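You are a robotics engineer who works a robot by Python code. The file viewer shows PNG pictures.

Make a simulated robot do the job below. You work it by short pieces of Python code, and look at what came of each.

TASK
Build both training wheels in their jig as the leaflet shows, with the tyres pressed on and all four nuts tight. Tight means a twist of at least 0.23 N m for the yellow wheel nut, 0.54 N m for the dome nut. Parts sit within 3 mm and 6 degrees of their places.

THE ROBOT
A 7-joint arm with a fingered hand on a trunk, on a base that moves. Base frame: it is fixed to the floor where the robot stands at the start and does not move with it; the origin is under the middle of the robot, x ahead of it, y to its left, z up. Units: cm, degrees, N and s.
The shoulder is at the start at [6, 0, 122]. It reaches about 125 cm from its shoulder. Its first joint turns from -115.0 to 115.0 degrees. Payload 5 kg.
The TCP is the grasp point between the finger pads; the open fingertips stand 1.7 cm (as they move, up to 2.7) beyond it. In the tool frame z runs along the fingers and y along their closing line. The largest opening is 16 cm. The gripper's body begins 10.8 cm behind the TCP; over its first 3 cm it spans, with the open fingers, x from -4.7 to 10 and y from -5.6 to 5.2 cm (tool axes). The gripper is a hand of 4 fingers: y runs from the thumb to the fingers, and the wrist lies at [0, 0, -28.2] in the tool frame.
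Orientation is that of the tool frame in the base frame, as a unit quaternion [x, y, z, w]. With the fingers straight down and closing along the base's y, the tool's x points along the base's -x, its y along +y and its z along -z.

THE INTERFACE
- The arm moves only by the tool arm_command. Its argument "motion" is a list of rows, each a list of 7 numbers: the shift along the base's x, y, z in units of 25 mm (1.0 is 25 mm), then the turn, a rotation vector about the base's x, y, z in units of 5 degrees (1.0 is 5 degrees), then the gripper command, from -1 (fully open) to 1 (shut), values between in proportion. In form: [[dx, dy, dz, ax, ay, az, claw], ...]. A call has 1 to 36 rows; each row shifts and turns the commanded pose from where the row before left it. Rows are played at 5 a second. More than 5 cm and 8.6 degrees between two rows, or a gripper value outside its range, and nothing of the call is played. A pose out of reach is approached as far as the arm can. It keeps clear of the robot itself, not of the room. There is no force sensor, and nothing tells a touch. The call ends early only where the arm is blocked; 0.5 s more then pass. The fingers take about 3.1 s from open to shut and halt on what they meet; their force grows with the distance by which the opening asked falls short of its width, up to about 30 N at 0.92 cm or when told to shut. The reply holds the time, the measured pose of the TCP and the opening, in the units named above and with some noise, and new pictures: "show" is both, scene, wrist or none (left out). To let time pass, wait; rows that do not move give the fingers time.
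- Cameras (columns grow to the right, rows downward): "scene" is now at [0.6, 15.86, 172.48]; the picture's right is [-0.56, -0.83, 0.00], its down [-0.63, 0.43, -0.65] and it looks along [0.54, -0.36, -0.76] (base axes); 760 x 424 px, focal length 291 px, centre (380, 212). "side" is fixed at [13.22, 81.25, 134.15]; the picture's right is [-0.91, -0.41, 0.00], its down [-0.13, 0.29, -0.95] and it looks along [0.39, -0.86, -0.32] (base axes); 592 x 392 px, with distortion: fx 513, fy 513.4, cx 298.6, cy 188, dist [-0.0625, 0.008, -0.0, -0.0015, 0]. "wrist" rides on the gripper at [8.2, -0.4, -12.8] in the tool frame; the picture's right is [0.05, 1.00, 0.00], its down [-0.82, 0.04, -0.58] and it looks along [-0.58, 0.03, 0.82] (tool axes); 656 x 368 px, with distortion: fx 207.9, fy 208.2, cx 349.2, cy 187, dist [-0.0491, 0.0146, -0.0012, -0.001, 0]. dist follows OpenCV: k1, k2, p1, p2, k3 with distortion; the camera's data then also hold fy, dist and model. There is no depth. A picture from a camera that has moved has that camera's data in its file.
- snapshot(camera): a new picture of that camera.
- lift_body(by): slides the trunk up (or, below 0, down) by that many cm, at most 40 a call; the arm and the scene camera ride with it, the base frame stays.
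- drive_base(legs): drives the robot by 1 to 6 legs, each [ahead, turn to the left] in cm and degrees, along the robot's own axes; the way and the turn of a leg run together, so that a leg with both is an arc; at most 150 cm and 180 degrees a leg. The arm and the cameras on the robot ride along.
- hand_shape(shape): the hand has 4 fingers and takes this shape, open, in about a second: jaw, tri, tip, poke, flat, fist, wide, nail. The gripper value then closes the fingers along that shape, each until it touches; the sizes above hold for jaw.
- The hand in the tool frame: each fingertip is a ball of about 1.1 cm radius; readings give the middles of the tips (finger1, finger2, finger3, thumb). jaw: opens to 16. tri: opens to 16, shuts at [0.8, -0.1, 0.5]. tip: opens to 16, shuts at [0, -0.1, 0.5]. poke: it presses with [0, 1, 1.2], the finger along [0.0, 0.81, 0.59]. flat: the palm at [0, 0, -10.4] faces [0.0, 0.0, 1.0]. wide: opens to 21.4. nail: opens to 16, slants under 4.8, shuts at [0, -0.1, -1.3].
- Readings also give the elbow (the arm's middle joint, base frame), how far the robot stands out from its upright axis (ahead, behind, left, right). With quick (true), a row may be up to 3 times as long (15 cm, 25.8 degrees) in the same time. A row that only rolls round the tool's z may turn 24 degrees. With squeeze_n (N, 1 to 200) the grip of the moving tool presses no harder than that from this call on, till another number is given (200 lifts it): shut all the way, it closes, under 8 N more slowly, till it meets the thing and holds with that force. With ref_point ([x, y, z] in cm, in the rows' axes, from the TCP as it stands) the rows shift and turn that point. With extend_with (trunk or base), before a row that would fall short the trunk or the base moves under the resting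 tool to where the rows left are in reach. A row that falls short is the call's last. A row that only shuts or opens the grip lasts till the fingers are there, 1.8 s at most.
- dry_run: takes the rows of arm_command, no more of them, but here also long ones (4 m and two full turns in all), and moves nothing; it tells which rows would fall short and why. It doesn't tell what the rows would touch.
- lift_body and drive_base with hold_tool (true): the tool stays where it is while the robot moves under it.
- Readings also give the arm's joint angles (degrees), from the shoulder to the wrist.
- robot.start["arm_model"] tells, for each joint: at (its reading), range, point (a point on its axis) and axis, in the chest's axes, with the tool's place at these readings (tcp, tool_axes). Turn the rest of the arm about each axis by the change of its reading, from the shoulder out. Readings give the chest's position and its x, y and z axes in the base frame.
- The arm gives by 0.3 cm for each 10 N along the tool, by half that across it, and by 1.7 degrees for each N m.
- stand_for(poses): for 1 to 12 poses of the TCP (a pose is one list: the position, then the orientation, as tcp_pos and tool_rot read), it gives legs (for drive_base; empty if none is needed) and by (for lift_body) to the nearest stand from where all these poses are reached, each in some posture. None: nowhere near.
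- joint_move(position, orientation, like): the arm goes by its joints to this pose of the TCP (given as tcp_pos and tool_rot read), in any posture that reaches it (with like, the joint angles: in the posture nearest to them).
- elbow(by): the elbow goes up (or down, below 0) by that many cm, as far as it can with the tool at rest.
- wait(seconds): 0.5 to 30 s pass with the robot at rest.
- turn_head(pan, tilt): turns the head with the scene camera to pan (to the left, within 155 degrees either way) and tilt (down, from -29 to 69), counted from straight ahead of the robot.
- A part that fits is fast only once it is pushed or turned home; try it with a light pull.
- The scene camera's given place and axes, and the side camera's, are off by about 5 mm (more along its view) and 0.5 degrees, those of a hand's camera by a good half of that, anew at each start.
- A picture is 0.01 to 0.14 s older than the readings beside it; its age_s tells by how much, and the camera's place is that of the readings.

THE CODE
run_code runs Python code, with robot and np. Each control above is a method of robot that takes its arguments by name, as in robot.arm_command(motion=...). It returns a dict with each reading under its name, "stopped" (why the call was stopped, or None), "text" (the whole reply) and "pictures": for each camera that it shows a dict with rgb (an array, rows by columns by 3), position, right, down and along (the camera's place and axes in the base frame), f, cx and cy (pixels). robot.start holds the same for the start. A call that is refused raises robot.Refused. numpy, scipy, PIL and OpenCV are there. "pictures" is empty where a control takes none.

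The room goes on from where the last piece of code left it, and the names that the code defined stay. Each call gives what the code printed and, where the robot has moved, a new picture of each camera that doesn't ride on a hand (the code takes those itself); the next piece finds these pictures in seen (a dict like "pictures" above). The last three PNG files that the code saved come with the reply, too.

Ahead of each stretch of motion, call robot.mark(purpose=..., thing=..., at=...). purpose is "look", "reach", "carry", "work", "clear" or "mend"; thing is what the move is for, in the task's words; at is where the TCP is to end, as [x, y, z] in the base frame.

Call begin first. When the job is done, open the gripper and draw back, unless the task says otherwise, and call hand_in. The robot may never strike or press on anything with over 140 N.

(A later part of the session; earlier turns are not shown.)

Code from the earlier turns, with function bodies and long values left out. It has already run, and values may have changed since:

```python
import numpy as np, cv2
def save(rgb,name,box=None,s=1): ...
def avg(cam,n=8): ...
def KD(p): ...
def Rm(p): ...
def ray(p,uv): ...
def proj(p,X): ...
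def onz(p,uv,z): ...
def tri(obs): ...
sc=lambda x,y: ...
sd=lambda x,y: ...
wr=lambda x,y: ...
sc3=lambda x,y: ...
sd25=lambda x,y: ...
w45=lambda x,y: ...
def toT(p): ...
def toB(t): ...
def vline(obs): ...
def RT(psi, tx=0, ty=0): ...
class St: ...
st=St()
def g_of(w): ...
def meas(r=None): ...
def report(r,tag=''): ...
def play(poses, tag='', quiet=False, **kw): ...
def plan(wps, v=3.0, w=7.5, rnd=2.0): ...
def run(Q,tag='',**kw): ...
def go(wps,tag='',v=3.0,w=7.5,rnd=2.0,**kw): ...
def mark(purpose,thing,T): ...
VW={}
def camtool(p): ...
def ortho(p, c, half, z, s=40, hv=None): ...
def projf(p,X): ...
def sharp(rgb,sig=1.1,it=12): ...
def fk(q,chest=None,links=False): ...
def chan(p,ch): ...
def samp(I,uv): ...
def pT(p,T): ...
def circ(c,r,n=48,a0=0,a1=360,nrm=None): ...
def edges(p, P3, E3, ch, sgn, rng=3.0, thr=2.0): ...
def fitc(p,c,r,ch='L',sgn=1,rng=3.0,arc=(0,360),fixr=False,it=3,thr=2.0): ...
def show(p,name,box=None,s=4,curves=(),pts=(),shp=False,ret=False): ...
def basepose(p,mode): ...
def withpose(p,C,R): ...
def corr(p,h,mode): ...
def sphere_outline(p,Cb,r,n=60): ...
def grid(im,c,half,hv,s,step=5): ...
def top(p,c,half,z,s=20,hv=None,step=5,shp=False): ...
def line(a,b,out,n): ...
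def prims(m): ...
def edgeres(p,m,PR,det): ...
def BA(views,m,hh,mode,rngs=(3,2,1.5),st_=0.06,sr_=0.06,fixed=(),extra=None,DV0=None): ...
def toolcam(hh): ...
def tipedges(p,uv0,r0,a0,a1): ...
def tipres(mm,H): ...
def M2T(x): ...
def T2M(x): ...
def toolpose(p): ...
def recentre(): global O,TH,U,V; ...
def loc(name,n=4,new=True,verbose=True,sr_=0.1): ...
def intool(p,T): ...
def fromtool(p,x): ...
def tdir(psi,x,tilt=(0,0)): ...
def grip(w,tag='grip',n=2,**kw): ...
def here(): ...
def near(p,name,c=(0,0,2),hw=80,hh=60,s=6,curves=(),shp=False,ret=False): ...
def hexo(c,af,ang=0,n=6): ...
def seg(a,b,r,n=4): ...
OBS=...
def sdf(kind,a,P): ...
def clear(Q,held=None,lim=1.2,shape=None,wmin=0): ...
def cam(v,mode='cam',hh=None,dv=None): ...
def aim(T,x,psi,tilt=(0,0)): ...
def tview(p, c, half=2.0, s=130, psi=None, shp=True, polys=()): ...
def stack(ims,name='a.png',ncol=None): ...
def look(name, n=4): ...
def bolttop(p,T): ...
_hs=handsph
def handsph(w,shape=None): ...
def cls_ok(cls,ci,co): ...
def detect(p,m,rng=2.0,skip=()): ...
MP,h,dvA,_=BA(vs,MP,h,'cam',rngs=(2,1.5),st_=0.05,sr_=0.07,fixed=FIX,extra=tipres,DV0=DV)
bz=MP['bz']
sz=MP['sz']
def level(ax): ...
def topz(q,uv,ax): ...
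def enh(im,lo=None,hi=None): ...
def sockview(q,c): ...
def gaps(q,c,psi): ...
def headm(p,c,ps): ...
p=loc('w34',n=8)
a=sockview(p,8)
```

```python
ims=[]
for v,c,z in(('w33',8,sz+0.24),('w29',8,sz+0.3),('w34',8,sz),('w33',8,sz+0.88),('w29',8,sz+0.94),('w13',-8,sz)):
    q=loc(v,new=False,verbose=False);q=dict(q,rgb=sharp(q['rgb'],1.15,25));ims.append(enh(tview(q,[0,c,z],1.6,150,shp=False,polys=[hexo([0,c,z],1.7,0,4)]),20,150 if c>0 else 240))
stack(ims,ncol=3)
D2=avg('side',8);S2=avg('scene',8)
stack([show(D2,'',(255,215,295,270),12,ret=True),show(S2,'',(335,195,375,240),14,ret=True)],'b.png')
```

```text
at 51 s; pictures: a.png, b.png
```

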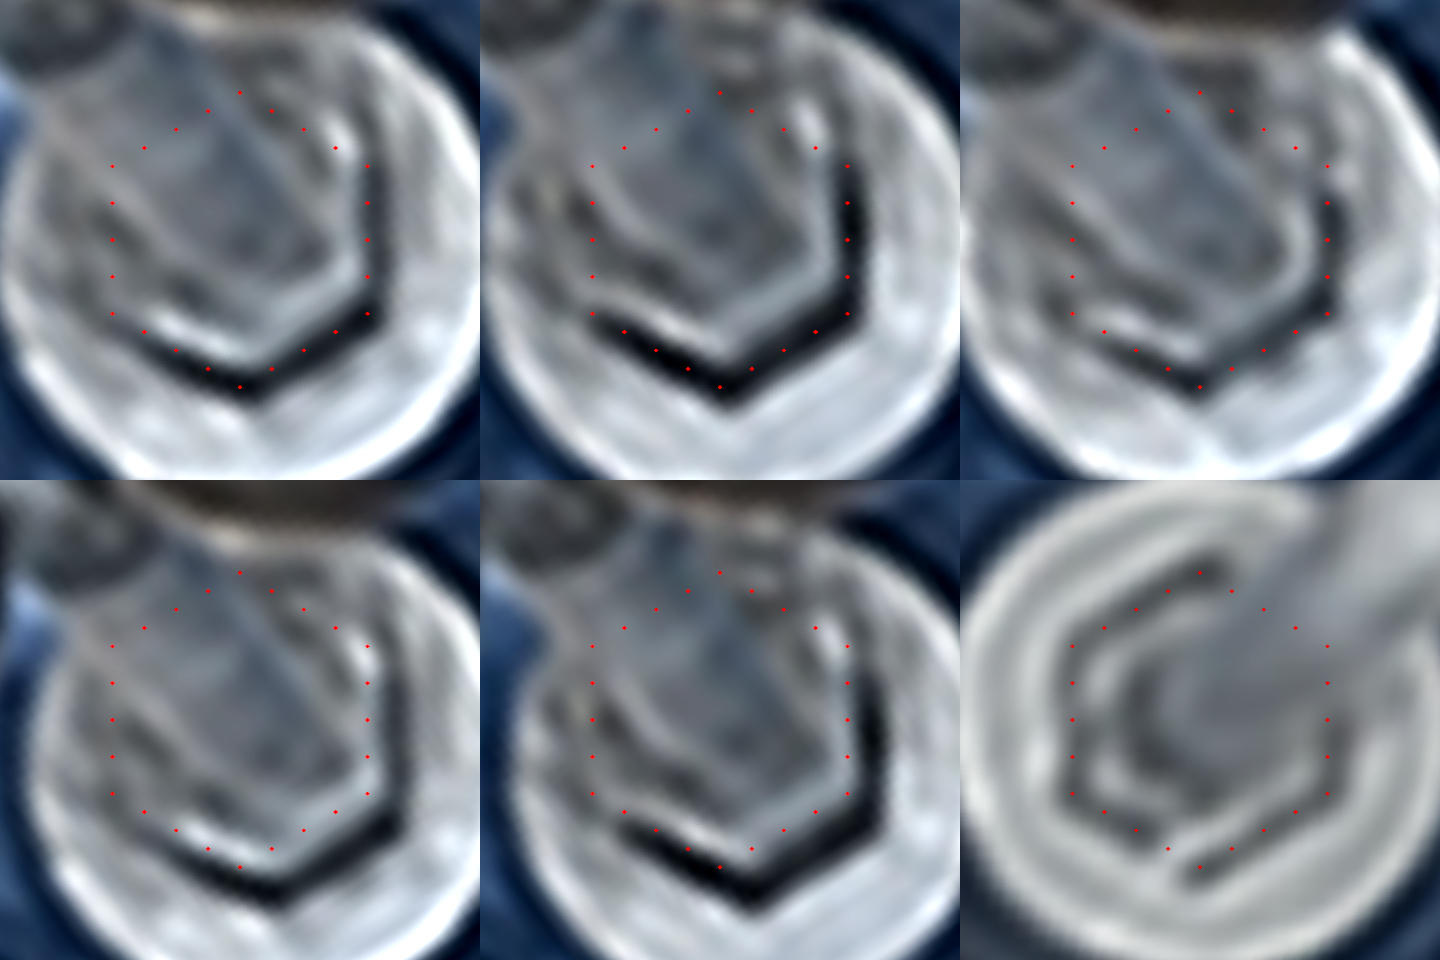

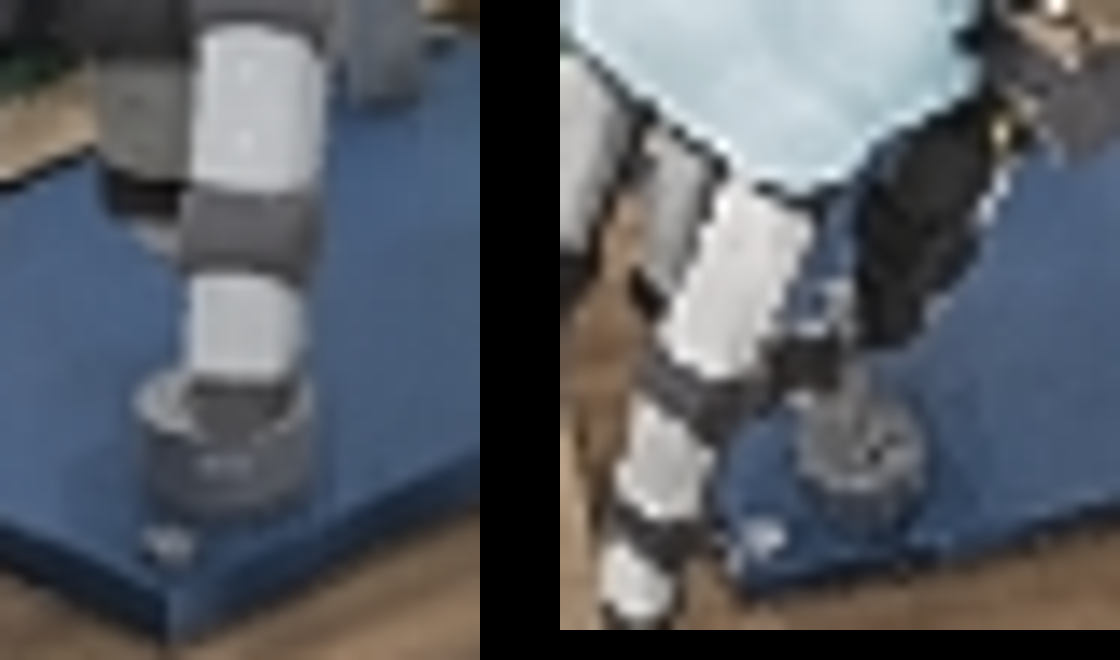

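```python
def wiggle(piv,rad=0.1,yaw=3.5,dz=-0.2,n=10,end=(0,0),turns=1.0,ph=0.,tag='wiggle',**kw):
    # piv: pivot in the tool frame; twists about the vertical through it
    c0=here()+tdir(st.psi,piv,st.tilt);Q=[]
    for i in range(1,n+1):
        t=i/n;r=rad*min(1,3*t)*min(1,4*(1-t));a=ph+2*np.pi*turns*t;ps=st.psi+(yaw*(-1)**((i+1)//2) if i<n else 0)
        c=c0+[r*np.cos(a)+end[0]*t,r*np.sin(a)+end[1]*t,dz*min(1,2*t)]
        Q.append(np.r_[c-tdir(ps,piv,st.tilt),ps,st.tilt,st.g])
    return run(np.array(Q),tag,**kw)
wiggle([0.1,-0.24,4.9],rad=0.12,yaw=3.5,dz=-0.15,n=14,end=(-0.06,-0.02),ph=np.radians(120))
p=loc('w35',n=8);headm(p,8,30);a=sockview(p,8);stack([a])
```

```text
wiggle t 53.8 T [ 0.1   8.03 87.43] err [-0.01  0.06 -0.13] rot [ 0.    0.41 -0.1 ] w 0.65 j7 -85.9 
 loc w35 n 193 med 0.12 dv [-0.06  0.1   0.06 -0.05  0.02 -0.01] sd [0.02 0.02 0.01] tool [ 0.15  8.01 87.49] off [ 0.04  0.03 -0.08] roff [ 0.03  0.29 -0.03]
pocket [0.94 0.97 0.63] head [0.75 0.77 0.42] dark [60. 61. 73.] | away(front) 0.06 away -0.31 lat -0.20
[347.63 189.24] 48 [-0.02  7.91 89.5 ] [ 0.03  7.96 89.4 ]
at 54 s; pictures: scene, side, a.png
```

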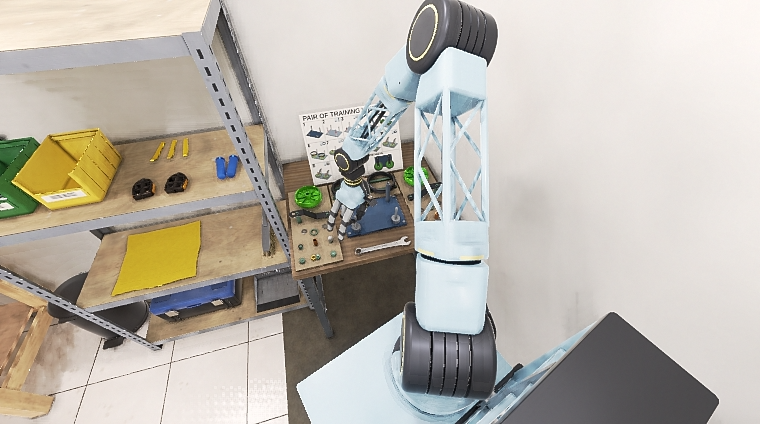

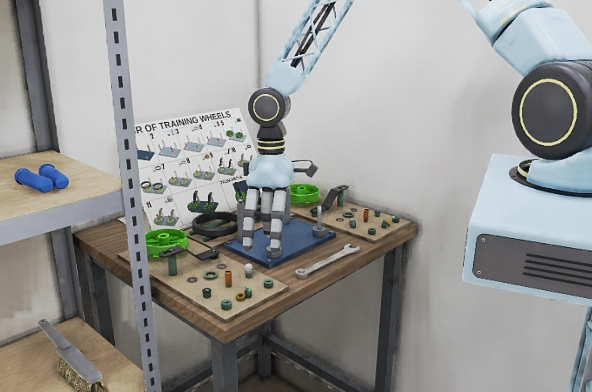

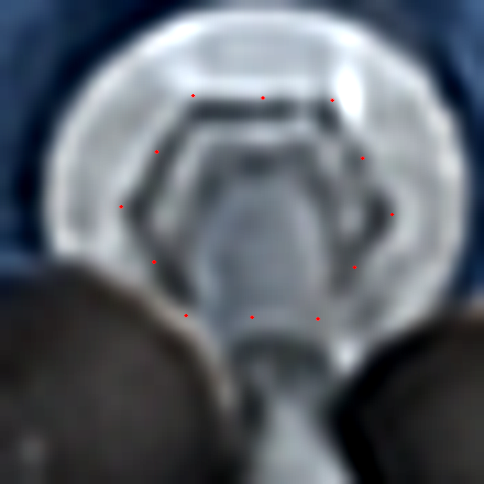

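```python
mark('carry','left axle bolt',[0.1,8,87.3])
go([(here()+[-0.03,-0.03,-0.3],)],'home',v=0.2)
p=loc('w36');headm(p,8,30)
mark('clear','left axle bolt',[0,8,93])
grip(3.0,n=1);OBS['boltL']=('cyl',[0,8,.5,89.1])
p=loc('w37');f=fitc(p,[0,8,89.15],0.38,'L',1,rng=3,thr=2,arc=(-60,120));print(f['c'],f['n'],topz(p,f['uv'],[0,8]))
WS={'L1':([4.2,28.0],['w14','w15','w17']),'L2':([4.6,19.7],['w13','w14','w15','w17','w18']),'R1':([2.6,-20.1],['w1','w2','w3','w4','w6','w13']),'R2':([4.4,-28.7],['w1','w2','w3','w6','w13'])}
for k,(c,vs_) in WS.items():
    for v in vs_:
        q=loc(v,new=False,verbose=False);f=fitc(q,c+[bz+0.2],1.0,'B',1,rng=4,thr=1.5)
        if f:
            g=fitc(q,f['c'],0.53,'B',-1,rng=2,thr=1.5);print(k,v,f['c'],'r %.2f n %d'%(f['r'],f['n']),g and ('in',g['c'][:2],round(g['r'],2),g['n']))
```

```text
home t 54.4 T [ 0.11  8.04 87.37] err [0.03 0.1  0.11] rot [-0.11  0.1   0.01] w 0.67 j7 -85.8 
 loc w36 n 192 med 0.18 dv [ 0.03  0.03 -0.04 -0.04 -0.05  0.  ] sd [0.02 0.02 0.01] tool [ 0.09  8.02 87.42] off [0.01 0.08 0.16] roff [0.03 0.25 0.02]
pocket [0.93 0.96 0.98] head [0.75 0.77 0.78] dark [72. 63. 62.] | away(front) 0.06 away 0.05 lat 0.01
[347.96 189.34] 45 [-0.13  7.93 89.5 ] [-0.01  8.02 89.29]
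grip t 56.1 T [ 0.02  8.12 87.43] err [-0.06  0.18  0.17] rot [0.05 0.3  0.01] w 2.96 j7 -85.7 
  tips [-0.04, 2.53, 0.57] [-0.05, -2.82, 0.34]
 loc w37 n 194 med 0.18 dv [ 0.07 -0.04 -0.09 -0.04  0.01 -0.01] sd [0.02 0.02 0.01] tool [ 0.09  8.02 87.22] off [ 0.01  0.08 -0.05] roff [0.03 0.3  0.07]
[ 0.01  8.01 89.15] 39 [-0.    8.   89.17]
L1 w14 [ 4.5  27.82 81.19] r 1.09 n 46 ('in', array([ 4.51, 27.85]), np.float64(0.51), 48)
L1 w15 [ 4.34 27.95 81.19] r 1.30 n 16 ('in', array([ 4.37, 27.91]), np.float64(0.63), 22)
L1 w17 [ 4.58 27.86 81.19] r 1.14 n 24 ('in', array([ 4.57, 27.87]), np.float64(0.54), 22)
L2 w13 [ 4.77 19.69 81.19] r 0.98 n 41 ('in', array([ 4.77, 19.71]), np.float64(0.49), 36)
L2 w14 [ 4.84 19.65 81.19] r 1.10 n 48 ('in', array([ 4.83, 19.66]), np.float64(0.51), 48)
L2 w15 [ 4.85 19.63 81.19] r 1.10 n 48 ('in', array([ 4.84, 19.65]), np.float64(0.52), 48)
L2 w17 [ 4.84 19.65 81.19] r 1.11 n 48 ('in', array([ 4.83, 19.66]), np.float64(0.51), 48)
R1 w1 [  2.63 -19.98  81.19] r 1.04 n 48 ('in', array([  2.64, -19.98]), np.float64(0.51), 48)
R1 w2 [  2.65 -20.02  81.19] r 1.04 n 40 ('in', array([  2.6 , -20.01]), np.float64(0.5), 48)
R1 w3 [  2.63 -20.04  81.19] r 1.08 n 48 ('in', array([  2.65, -20.04]), np.float64(0.53), 48)
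R1 w4 [  2.63 -20.04  81.19] r 1.07 n 48 ('in', array([  2.63, -20.03]), np.float64(0.55), 43)
R1 w6 [  2.63 -20.04  81.19] r 1.07 n 47 ('in', array([  2.62, -20.03]), np.float64(0.53), 47)
R1 w13 [  2.64 -20.    81.19] r 0.99 n 45 ('in', array([  2.64, -20.03]), np.float64(0.51), 48)
R2 w1 [  4.43 -28.52  81.19] r 0.96 n 46 ('in', array([  4.46, -28.55]), np.float64(0.44), 48)
R2 w2 [  4.36 -28.52  81.19] r 1.08 n 31 ('in', array([  4.43, -28.55]), np.float64(0.48), 45)
R2 w3 [  4.46 -28.59  81.19] r 1.09 n 46 ('in', array([  4.45, -28.6 ]), np.float64(0.52), 48)
R2 w6 [  4.56 -28.83  81.19] r 1.29 n 11 None
R2 w13 [  4.46 -28.54  81.19] r 1.00 n 47 ('in', array([  4.45, -28.56]), np.float64(0.49), 48)
at 56 s; pictures: scene, side
```

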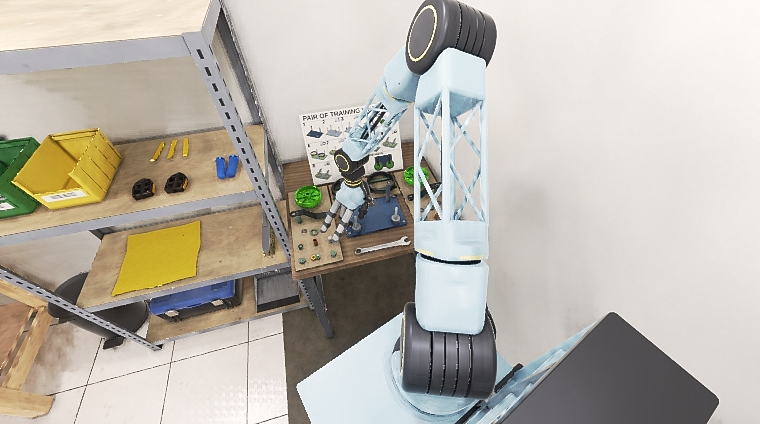

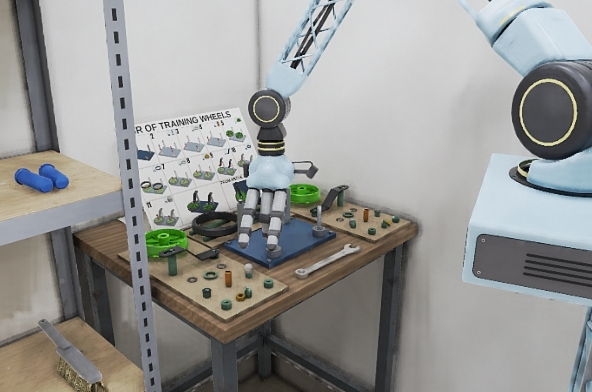

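```python
WP={'L1':np.array([4.51,27.84]),'L2':np.array([4.84,19.65]),'R1':np.array([2.63,-20.03]),'R2':np.array([4.45,-28.58])}
Q=plan([(here()+[0,0,5.5],30,None,(0,0)),([2.5,14,94],30)],v=2.5,rnd=2);clear(Q,lim=0.8);run(Q,'up')
mark('reach','first left washer',[4.84,19.65,81.5])
r=robot.hand_shape(shape='nail');st.shape='nail';st.g=-1.0;report(r,'nail');print(r['fingertips'])
Q=plan([([4.3,19.0,90],30,3.1)],v=2.5);clear(Q);r=run(Q,'way');print(r['text'])
p=loc('w38');D2=avg('side',6);S2=avg('scene',6)
stack([near(p,'',c=(0,0,0),hw=110,hh=60,s=5,shp=True,ret=True)])
stack([show(D2,'',(170,180,280,290),6,ret=True),show(S2,'',(280,160,360,250),7,ret=True)],'b.png')
```

```text
clear: {}
up t 58.0 T [ 2.53 14.23 94.1 ] err [0.03 0.23 0.1 ] rot [0.02 0.51 0.11] w 2.96 j7 -80.6 
nail t 58.9 T [ 2.54 14.25 94.05] err [0.04 0.25 0.05] rot [ 0.07  0.41 -0.12] w 15.96 j7 -80.6 
[[2.99, 12.19, -1.18], [-0.01, 8.95, 0.72], [-2.94, 12.39, -1.48], [-0.04, -9.05, 0.5]]
  clear: {}
way t 62.2 T [ 4.15 19.13 90.07] err [-0.15  0.13  0.07] rot [-0.1  -0.05 -0.  ] w 3.46 j7 -75.7 
t: 62.2
tcp_pos: [69.49, -5.19, 90.07]
tool_rot: [-0.1, 0.995, -0.001, 0.0]
width: 3.46
shape: nail
fingertips: [[2.98, 12.04, -1.18], [-0.04, 2.79, -1.14], [-2.96, 12.23, -1.29], [-0.05, -3.02, -1.4]]
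joint angles: [26.9, 46.6, 29.2, 107.3, -37.4, 36.0, -75.7]
elbow: [41.5, -15.77, 153.35]
joints allow a turn about the tool's z of: [330.0, -120.0]
trunk travel left (down, up): [-57.5, 41.5]
robot x, y, heading: [0.01, 0.05, 0.0]
stands out: [76.4, 31.0, 35.0, 35.0]
chest position: [0.07, 0.05, 121.94]
chest axes: [[1.0, 0.0002, 0.0], [-0.0002, 1.0, -0.0001], [0.0, 0.0001, 1.0]]
head pan, tilt: [-34.1, 49.6]
 loc w38 n 160 med 0.12 dv [-0.08 -0.01 -0.04  0.05 -0.   -0.04] sd [0.02 0.02 0.01] tool [ 4.29 19.12 89.98] off [-0.01  0.12 -0.02] roff [-0.08  0.01  0.07]
at 62 s; pictures: scene, side, a.png, b.png
```

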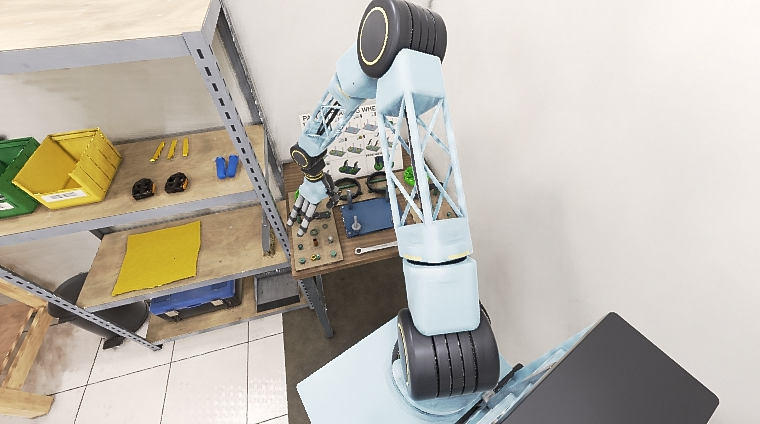

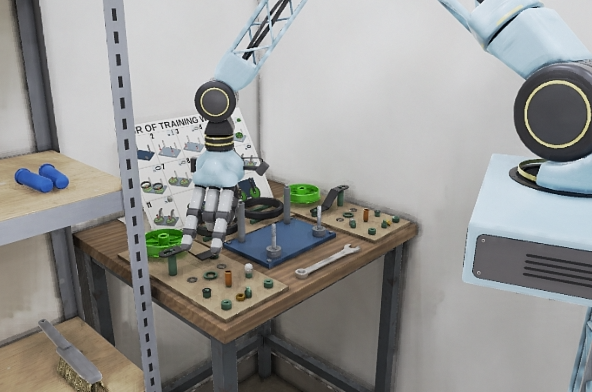

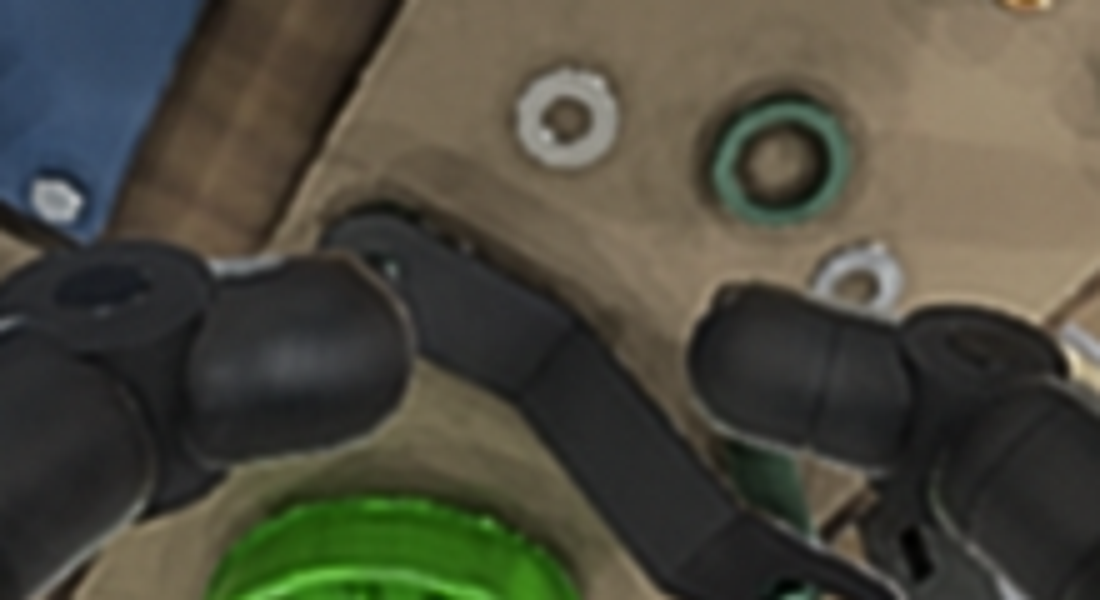

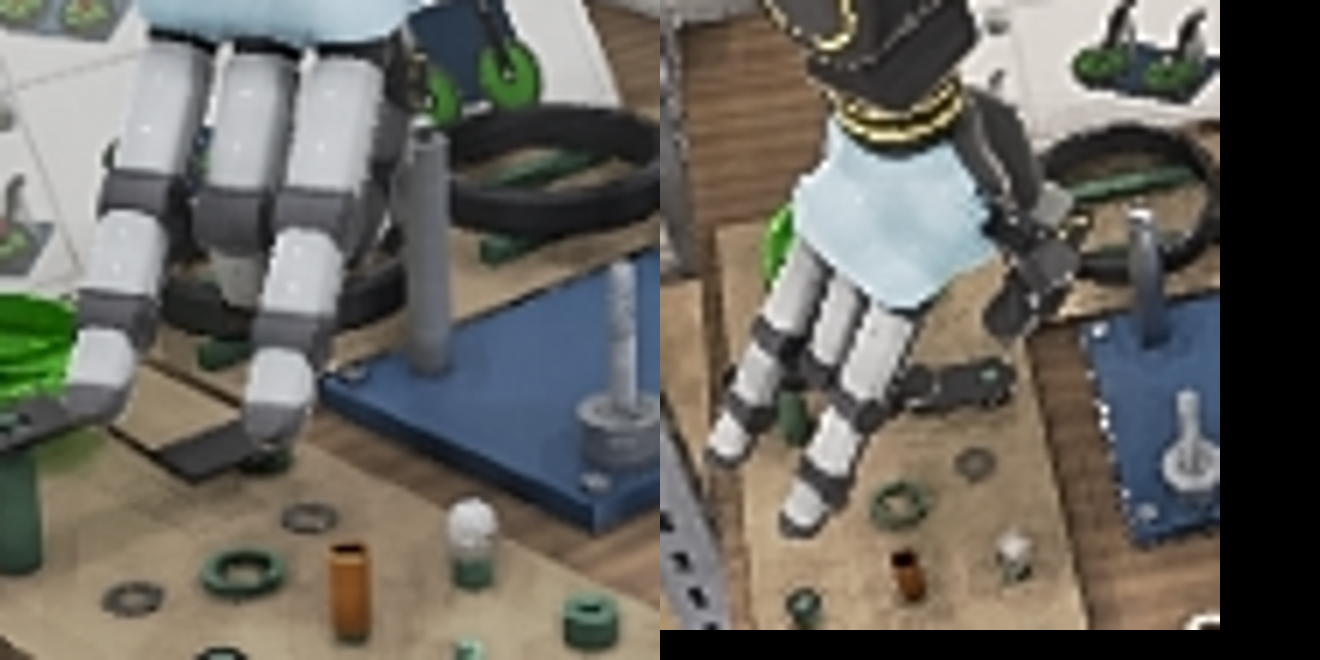

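```python
_hs2=handsph
def handsph(w,shape=None,spare=(12.2,-1.25)):
    shape=shape or st.shape
    if shape!='nail' or w>5.5: return _hs2(w,'tip' if shape=='nail' else shape)
    yf=w/2+1.05;yt=-w/2-1.3
    S=seg([0,3.5,-10.4],[0,yf+3.2,-5.6],1.4)+seg([0,yf+3.2,-5.6],[0,yf+2.3,-2.3],1.3,3)+seg([0,yf+2.3,-2.3],[0,yf,-1.15],1.0,3)
    S+=seg([0,-3.5,-10],[0,yt-3.4,-6],1.7)+seg([0,yt-3.4,-6],[0,yt-2.6,-2.7],1.5,3)+seg([0,yt-2.6,-2.7],[0,yt,-1.4],1.22,3)
    for x in(3,-3): S+=seg([x,3.5,-10.4],[x,9.3,-4.8],1.3,5)+seg([x,9.3,-4.8],[x,*spare],1.05,4)
    return np.vstack([S,_hs(w,'tip')[-14:]])
OBS['wL1']=('cyl',[*WP['L1'],1.05,81.2]);OBS['wL2']=('cyl',[*WP['L2'],1.05,81.2]);OBS['wR1']=('cyl',[*WP['R1'],1.05,81.2]);OBS['wR2']=('cyl',[*WP['R2'],1.05,81.2])
OBS['domeR']=('cyl',[-1.9,-19.7,1,83]);OBS['spanner']=('box',[-11.8,-7.5,-11,11.5,70,81.2])
for s,S in((1,'L'),(-1,'R')):
    OBS['brkHi'+S]=('box',[8.1,11.3]+sorted([26*s,32.6*s])+[85.5,87.3]);OBS['brkPed'+S]=('cyl',[9.7,29.3*s,0.9,87]);OBS['brkMid'+S]=('box',[8.1,11.3]+sorted([22*s,26*s])+[82,85.5]);OBS['brkLo'+S]=('box',[8.1,11.3]+sorted([16.3*s,22*s])+[70,82.9])
def scan(T,w,skip=(),psis=range(-240,91,10),tilt=(0,0),shape=None,top=8,S=None):
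    S=handsph(w,shape) if S is None else S;out=[]
    for ps in psis:
        P=toT(toB(np.array(T,float))+RT(ps,*tilt).apply(S[:,:3]))
        d=[((sdf(k,a,P)-S[:,3]).min(),n) for n,(k,a) in OBS.items() if n not in skip];m=min(d);out.append((round(float(m[0]),1),ps,m[1]))
    return sorted(out,reverse=True)[:top]
for k,c in WP.items(): print(k,scan([*c,81.0],3.1,('boardL','boardR','w'+k),psis=range(-240,91,5)))
for v in('w3','w14'):
    q=loc(v,new=False,verbose=False)
print(tri([(loc('w14',new=False,verbose=False),np.array([521,311])/2-.5),(loc('w13',new=False,verbose=False),np.array([917,395])/2-.5)])[0].round(2))
stack([top(loc('w14',new=False,verbose=False),(3,24),13,81.0,30,9,2),top(loc('w3',new=False,verbose=False),(3,-24),13,81.0,30,9,2)])
```

```text
L1 [(0.1, 20, 'brkMidL'), (-0.2, 15, 'shelf'), (-0.2, -155, 'brkLoL'), (-0.3, -180, 'holdL'), (-0.3, -185, 'holdL'), (-0.3, -190, 'holdL'), (-0.3, -195, 'holdL'), (-0.4, 25, 'brkMidL')]
L2 [(0.1, 10, 'holdL'), (-0.1, 15, 'pegBL'), (-0.3, 35, 'brkLoL'), (-0.3, 5, 'brkHiL'), (-0.4, -145, 'brkLoL'), (-0.4, -150, 'jig'), (-0.4, -155, 'jig'), (-0.4, -175, 'jig')]
R1 [(0.2, -210, 'holdR'), (0.1, -205, 'holdR'), (0.1, -215, 'pegBR'), (-0.2, 45, 'brkMidR'), (-0.3, 40, 'jig'), (-0.3, -175, 'holdR'), (-0.3, -180, 'holdR'), (-0.3, -185, 'holdR')]
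R2 [(-0.1, 10, 'wall'), (-0.2, 5, 'wall'), (-0.3, 30, 'pegDR'), (-0.4, 0, 'brkLoR'), (-0.5, 15, 'domeR'), (-0.6, -25, 'brkMidR'), (-0.7, 35, 'brkHiR'), (-0.9, -20, 'brkLoR')]
[74.38 -8.23 82.7 ]
at 62 s; pictures: a.png
```

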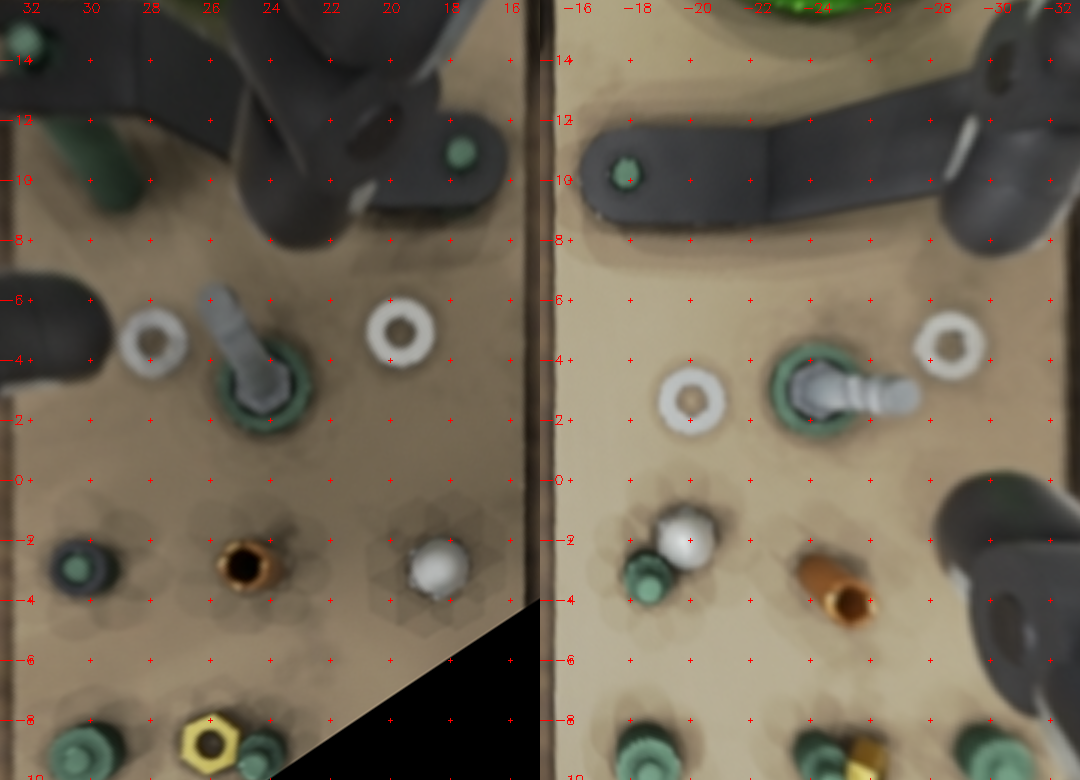

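```python
tc=toolcam(h)
def toolplane(p,x0,s=40,y=(-11,13),z=(-10,2.5)):
    yy=np.arange(y[0],y[1],1/s);zz=np.arange(z[0],z[1],1/s);G=np.stack(np.meshgrid(zz,yy,indexing='ij'),-1);P=np.stack([np.full(G.shape[:2],x0),G[...,1],G[...,0]],-1)
    uv=projf(tc,P.reshape(-1,3)).reshape(G.shape[0],G.shape[1],2).astype(np.float32);im=np.ascontiguousarray(enh(cv2.remap(np.asarray(p['rgb'],np.float32),uv[...,0],uv[...,1],cv2.INTER_CUBIC),0,150))
    for a in range(y[0],y[1]):
        for b in range(z[0],int(z[1])+1): cv2.drawMarker(im,(int((a-y[0])*s),int((b-z[0])*s)),(255,0,0) if a and b else (0,255,255),cv2.MARKER_CROSS,5,1)
        if a%2==0: cv2.putText(im,str(a),(int((a-y[0])*s)-6,14),0,.45,(255,255,0),1)
    for b in range(z[0],3,2): cv2.putText(im,str(b),(2,int((b-z[0])*s)+4),0,.45,(255,255,0),1)
    return im
stack([toolplane(VW['w38'],1.1,45),toolplane(VW['w4'],1.1,45)],ncol=1)
L=lambda v:loc(v,new=False,verbose=False)
print('pinL',toT(tri([(L('w14'),np.array([521,311])/2-.5),(L('w13'),np.array([917,395])/2-.5)])[0]))
print('pinR',toT(tri([(L('w3'),np.array([1045,156])/2.5-.5),(L('w13'),np.array([414,371])/2-.5),(L('w2'),np.array([803,289])/2-.5)])[0]))
x,e=tri([(L('w2'),np.array([691,420])/2-.5),(L('w13'),np.array([202,400])/2-.5),(L('w0'),np.array([200,672])/4.5+[240,60]-.5)]);print('hi pin R',toT(x),e)
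x,e=tri([(L('w2'),np.array([668,434])/2-.5),(L('w13'),np.array([145,384])/2-.5),(L('w0'),np.array([140,655])/4.5+[240,60]-.5)]);print('hi end R',toT(x),e)
print('wall by floor line',toT(onz(L('w0'),np.array([693,0])/2,0)),toT(onz(L('w3'),np.array([20,178])/2.5,0)),toT(onz(L('w3'),np.array([430,208])/2.5,0)))
x,e=tri([(L('w1'),np.array([686,706])/2.5-.5),(L('w2'),np.array([862,545])/2-.5),(L('w0'),np.array([52,950])/4.5+[240,60]-.5)]);print('table BR',toT(x),e)
x,e=tri([(L('w2'),np.array([397,217])/2-.5),(L('w0'),np.array([240,128])/4.5+[240,60]-.5)]);print('table FR',toT(x),e)
```

```text
pinL [ 9.75 17.8  82.7 ]
pinR [  9.61 -17.79  82.8 ]
hi pin R [  9.79 -28.97  86.57] [array([ 0.7, -0.4]), array([-0.9, -0.1]), array([-0.2, -0.1])]
hi end R [  9.37 -31.67  86.5 ] [array([-2.3,  0.9]), array([2.4, 3.8]), array([ 1.3, -1.4])]
wall by floor line [-38.3  -33.52   0.  ] [-144.84  -36.31    0.  ] [-76.7  -35.81   0.  ]
table BR [ 42.58 -33.08  82.61] [array([-2.7, -5.1]), array([6. , 7.3]), array([ 2.6, -2. ])]
table FR [-13.43 -33.88  79.74] [array([0.1, 0.4]), array([ 0.2, -0.1])]
at 62 s; pictures: a.png
```

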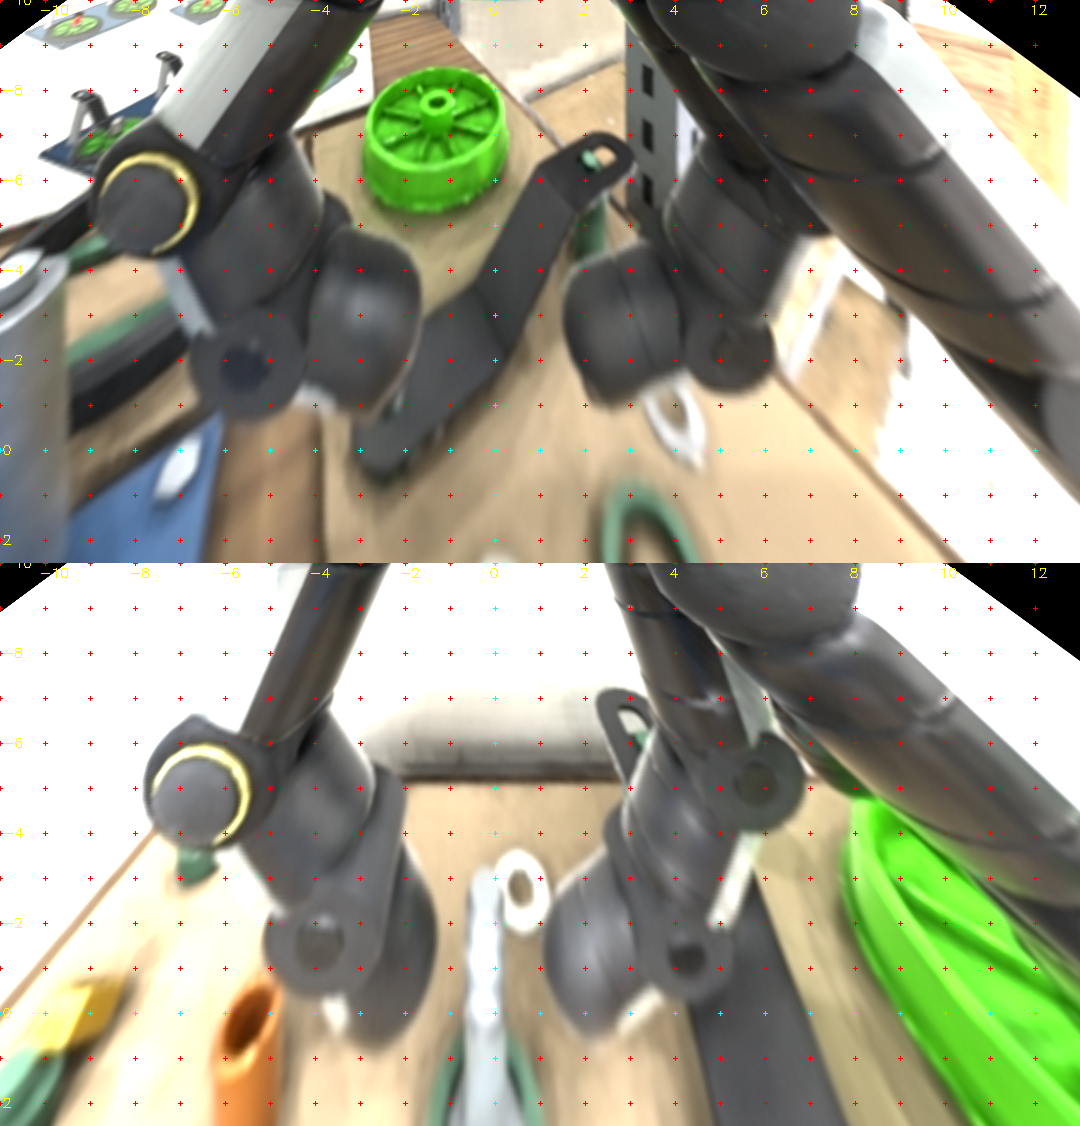

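```python
BODY=_hs(3,'tip')[-14:]
def handsph(w,shape=None,spare=None):
    shape=shape or st.shape;k=max(0,1-w/16.)/0.81;yf=w/2+0.95;yt=-w/2-1.25
    if shape=='nail' and w<=5.5:
        F=[[3.5,-10.4],[yf+4.0,-5.8],[yf+2.4,-2.3],[yf,-1.14]];T=[[-2.5,-10.5],[yt-4.3,-6.1],[yt-2.6,-1.9],[yt,-1.4]]
    else:
        F=[[3.5,-10.4],[yf+3.4*k-1.6*(1-k),-5.3],[yf+1.8*k,-1.3-0.7*(1-k)],[yf,0.6]];T=[[-2.5,-10.5],[yt-3.5*k+0.5*(1-k),-5.4],[yt-1.25*k,-1.7],[yt,0.4]]
    def chain(x,C,rs): return sum([seg([x,*C[i]],[x,*C[i+1]],rs[i],4) for i in range(3)],[])
    S=chain(0,F,[1.3,1.15,0.97])+chain(0,T,[1.55,1.4,1.22])
    for x in(3,-3):
        if shape=='jaw' or(shape=='tri' and x>0): S+=chain(x,F,[1.3,1.15,0.97])
        else:
            S+=chain(x,[[3.5,-10.4],[8.2,-6.0],[10.6,-3.3],[12.25,-1.3]],[1.3,1.2,1.0])
            if (shape!='nail' and w<2.5) if spare is None else spare: S+=chain(x,[[3.5,-10.4],[7.0,-5.3],[8.6,-2.0],[9.5,0.5]],[1.3,1.2,1.0])
    return np.vstack([S,BODY])
def brk(s,S):
    a=np.array([9.75,17.8*s]);
    OBS['brkHi'+S]=('box',[8.25,11.25]+sorted([26.3*s,32.0*s])+[85.8,86.8]);OBS['brkPed'+S]=('cyl',[9.75,29*s,0.9,86.8]);OBS['brkMid'+S]=('box',[8.25,11.25]+sorted([24.3*s,26.3*s])+[83.8,86.5]);OBS['brkMd2'+S]=('box',[8.25,11.25]+sorted([22.3*s,24.3*s])+[82,84.4]);OBS['brkLo'+S]=('box',[8.25,11.25]+sorted([16.3*s,22.3*s])+[70,82.7])
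brk(1,'L');brk(-1,'R');OBS['wall']=('box',[-80,60,-80,-35.8,0,250])
for k,c in WP.items(): print(k,scan([*c,81.0],3.2,('boardL','boardR','w'+k),psis=range(-240,91,3),top=6))
t=aim([*WP['L2'],82.0],[0,-0.15,0],9)
Q=plan([(t+[0,0,5],9),(t,9)],v=2.2,rnd=2);b=clear(Q)
if min(v[0] for v in b.values())>0.3:
    run(Q,'down');p=loc('w39');print(st.last['fingertips'],intool(p,[*WP['L2'],bz+.1]))
    stack([near(p,'',c=(0,0,0),hw=80,hh=45,s=7,curves=[circ([*WP['L2'],bz+.2],1.05)[0]],shp=True,ret=True)])
```

```text
L1 [(0.2, 21, 'brkMd2L'), (0.2, 18, 'holdL'), (0.1, -153, 'brkMd2L'), (-0.1, 24, 'brkMd2L'), (-0.1, 15, 'shelf'), (-0.2, -156, 'brkLoL')]
L2 [(0.1, 12, 'holdL'), (0.1, 9, 'holdL'), (-0.0, 15, 'pegBL'), (-0.0, 6, 'brkHiL'), (-0.2, 33, 'brkLoL'), (-0.3, -147, 'jig')]
R1 [(0.4, -213, 'holdR'), (0.3, -210, 'holdR'), (0.2, -207, 'holdR'), (-0.1, -204, 'pegBR'), (-0.1, -216, 'pegBR'), (-0.2, -69, 'domeR')]
R2 [(-0.1, 36, 'wall'), (-0.3, 39, 'wall'), (-0.3, 33, 'wall'), (-0.5, 30, 'wall'), (-0.6, 42, 'wall'), (-0.7, -27, 'wall')]
  clear: {'brkHiL': (0.69, '95%', [-3.0, 9.0, -5.0]), 'holdL': (0.97, '95%', [0.0, 2.0, -1.0]), 'boardL': (1.19, '95%', [0.0, 2.0, -1.0])}
down t 64.0 T [ 4.74 19.85 82.09] err [-0.09  0.16  0.07] rot [0.03 0.36 0.23] w 3.13 j7 -56.9 
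 loc w39 n 141 med 0.12 dv [-0.05 -0.14 -0.06 -0.    0.    0.09] sd [0.01 0.02 0.01] tool [ 4.78 19.72 82.02] off [-0.05  0.04  0.  ] roff [0.01 0.39 0.25]
[[2.99, 12.52, -1.54], [0.02, 2.64, -1.18], [-2.89, 12.52, -1.45], [-0.02, -2.82, -1.33]] [-0.05 -0.08  0.92]
at 64 s; pictures: scene, side, a.png
```

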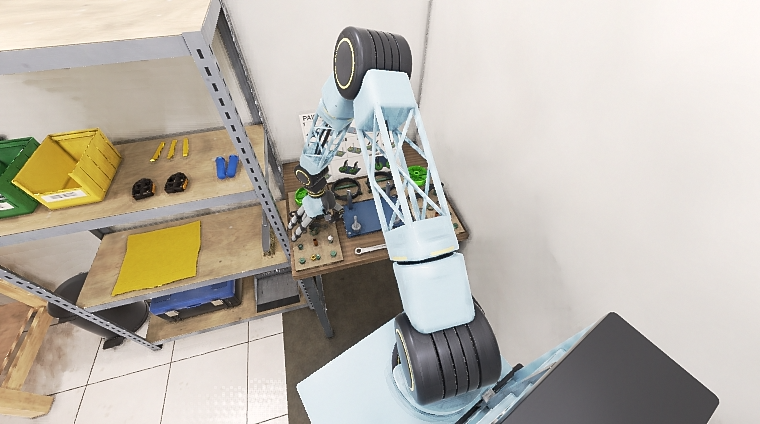

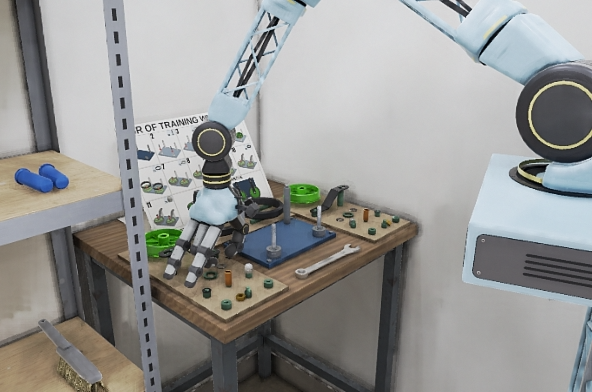

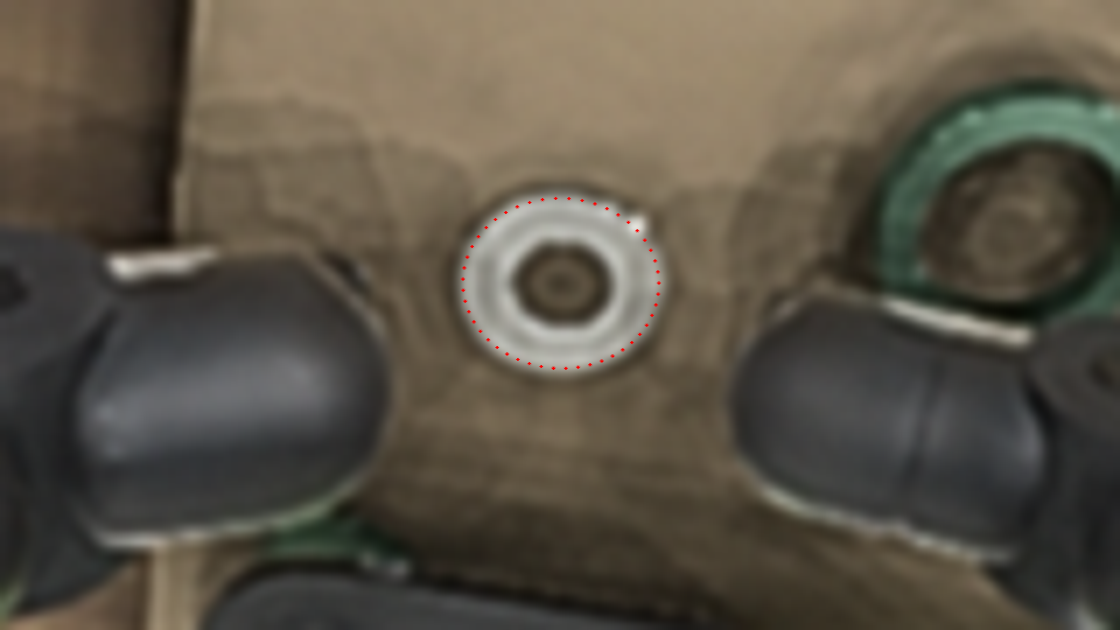

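```python
go([(here()+[0.03,-0.02,-1.1],)],'touch',v=0.4)
p=loc('w40');print(st.last['fingertips'],intool(p,[*WP['L2'],bz+.1]))
stack([near(p,'',c=(0,0,0),hw=60,hh=35,s=8,curves=[circ([*WP['L2'],bz+.2],1.05)[0]],shp=True,ret=True)])
```

```text
touch t 65.2 T [ 4.72 19.72 80.96] err [-0.14  0.06  0.04] rot [0.03 0.36 0.23] w 3.13 j7 -56.8 
 loc w40 n 130 med 0.12 dv [-0.1  -0.01 -0.18  0.02 -0.05  0.15] sd [0.01 0.02 0.01] tool [ 4.89 19.66 80.92] off [ 0.03 -0.    0.01] roff [0.07 0.37 0.29]
[[2.99, 12.52, -1.54], [0.02, 2.64, -1.18], [-2.89, 12.52, -1.45], [-0.02, -2.82, -1.33]] [ 0.05 -0.   -0.17]
at 65 s; pictures: scene, side, a.png
```

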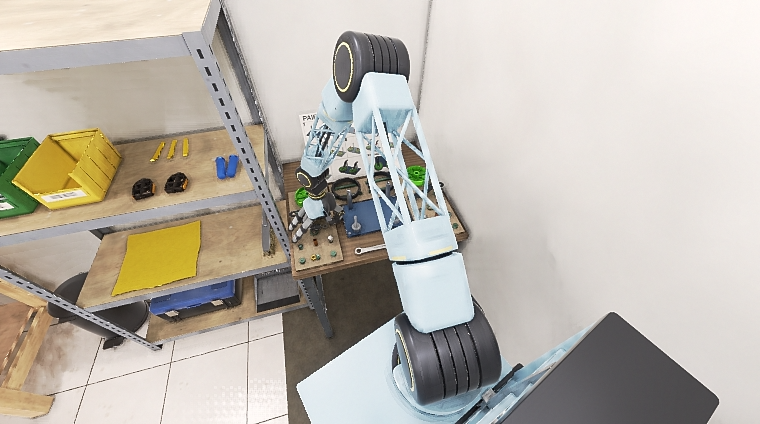

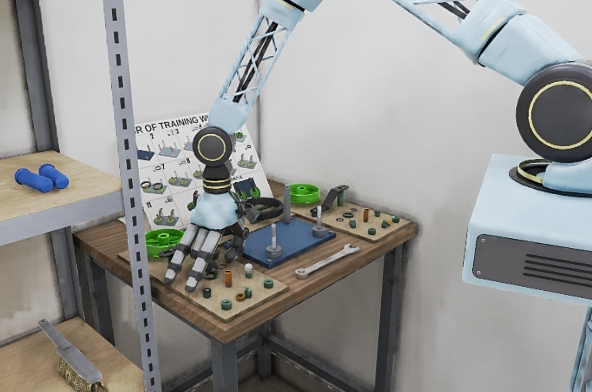

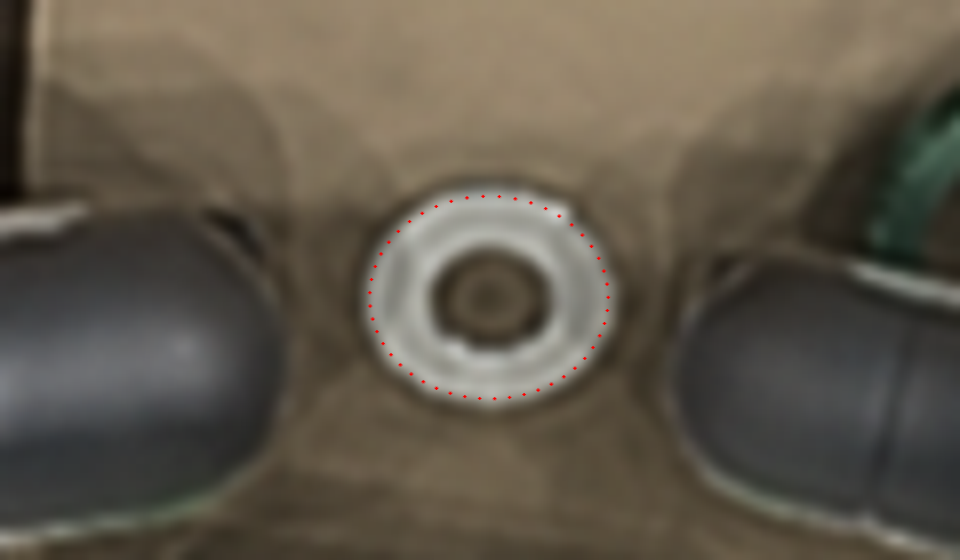

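```python
go([(here()+[0,0.03,-0.25],)],'touch',v=0.3)
p=loc('w41');print(st.last['fingertips'],intool(p,[*WP['L2'],bz+.1]))
stack([near(p,'',c=(0,0,0),hw=60,hh=35,s=6,curves=[circ([*WP['L2'],bz+.2],1.05)[0]],shp=True,ret=True)])
```

```text
touch t 66.0 T [ 4.81 19.78 80.9 ] err [-0.04  0.08  0.23] rot [ 0.39 -0.14  0.11] w 3.1 j7 -56.5 
 loc w41 n 126 med 0.12 dv [ 0.13 -0.02 -0.06  0.07 -0.    0.04] sd [0.01 0.02 0.01] tool [ 4.87 19.72 80.82] off [0.01 0.03 0.16] roff [ 0.42 -0.03  0.19]
[[2.99, 12.52, -1.54], [-0.01, 2.51, -1.33], [-2.89, 12.52, -1.45], [-0.02, -2.82, -1.33]] [ 0.04 -0.06 -0.27]
at 66 s; pictures: scene, side, a.png
```

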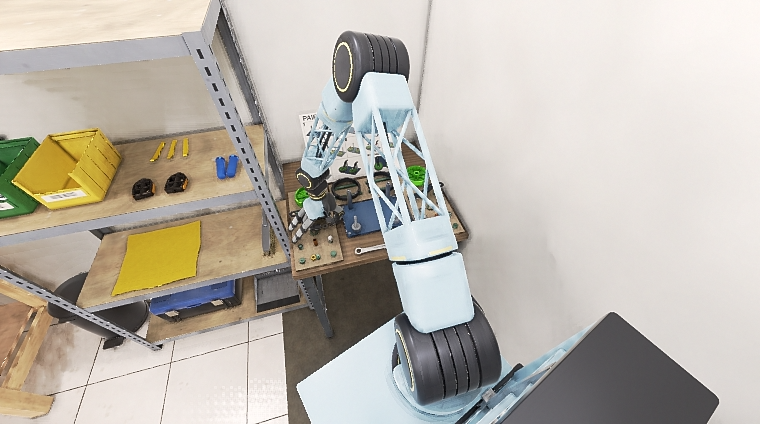

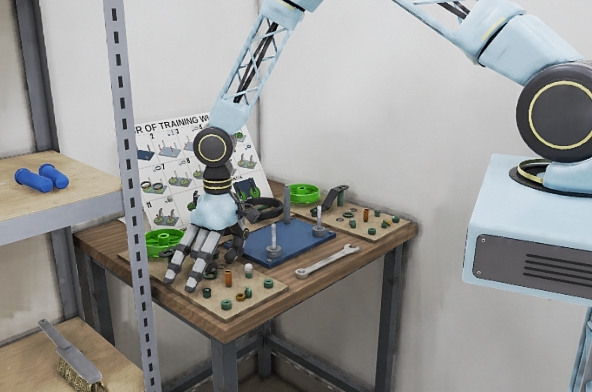

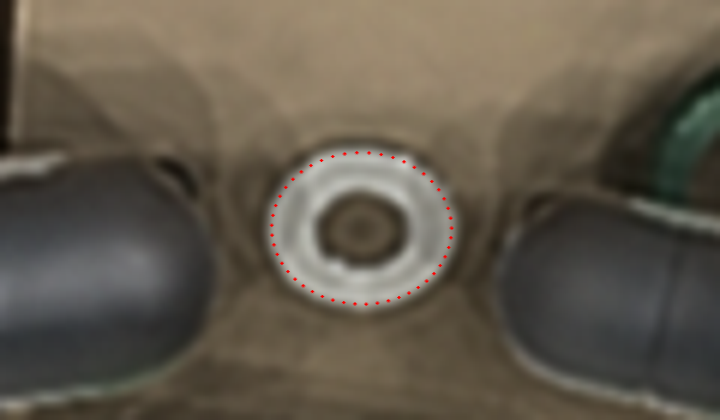

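```python
r=grip(0,n=1,squeeze_n=5);print(r['fingertips'])
p=loc('w42');print(intool(p,[*WP['L2'],bz+.1]))
stack([near(p,'',c=(0,0,0),hw=50,hh=35,s=8,curves=[circ([*WP['L2'],bz+.2],1.05)[0]],shp=True,ret=True)])
```

```text
grip t 67.1 T [ 4.78 19.79 80.92] err [-0.08  0.1   0.25] rot [-0.06 -0.25  0.11] w 1.16 j7 -56.3 
  tips [0.02, 1.58, -1.08] [0.02, -2.1, -1.31]
[[2.99, 12.52, -1.54], [0.02, 1.58, -1.08], [-2.89, 12.52, -1.45], [0.02, -2.1, -1.31]]
 loc w42 n 129 med 0.18 dv [-0.09  0.02 -0.03 -0.02 -0.03  0.03] sd [0.01 0.02 0.01] tool [ 4.77 19.74 80.85] off [-0.09  0.05  0.19] roff [ 0.09 -0.06  0.24]
[-0.06 -0.1  -0.24]
at 67 s; pictures: scene, side, a.png
```

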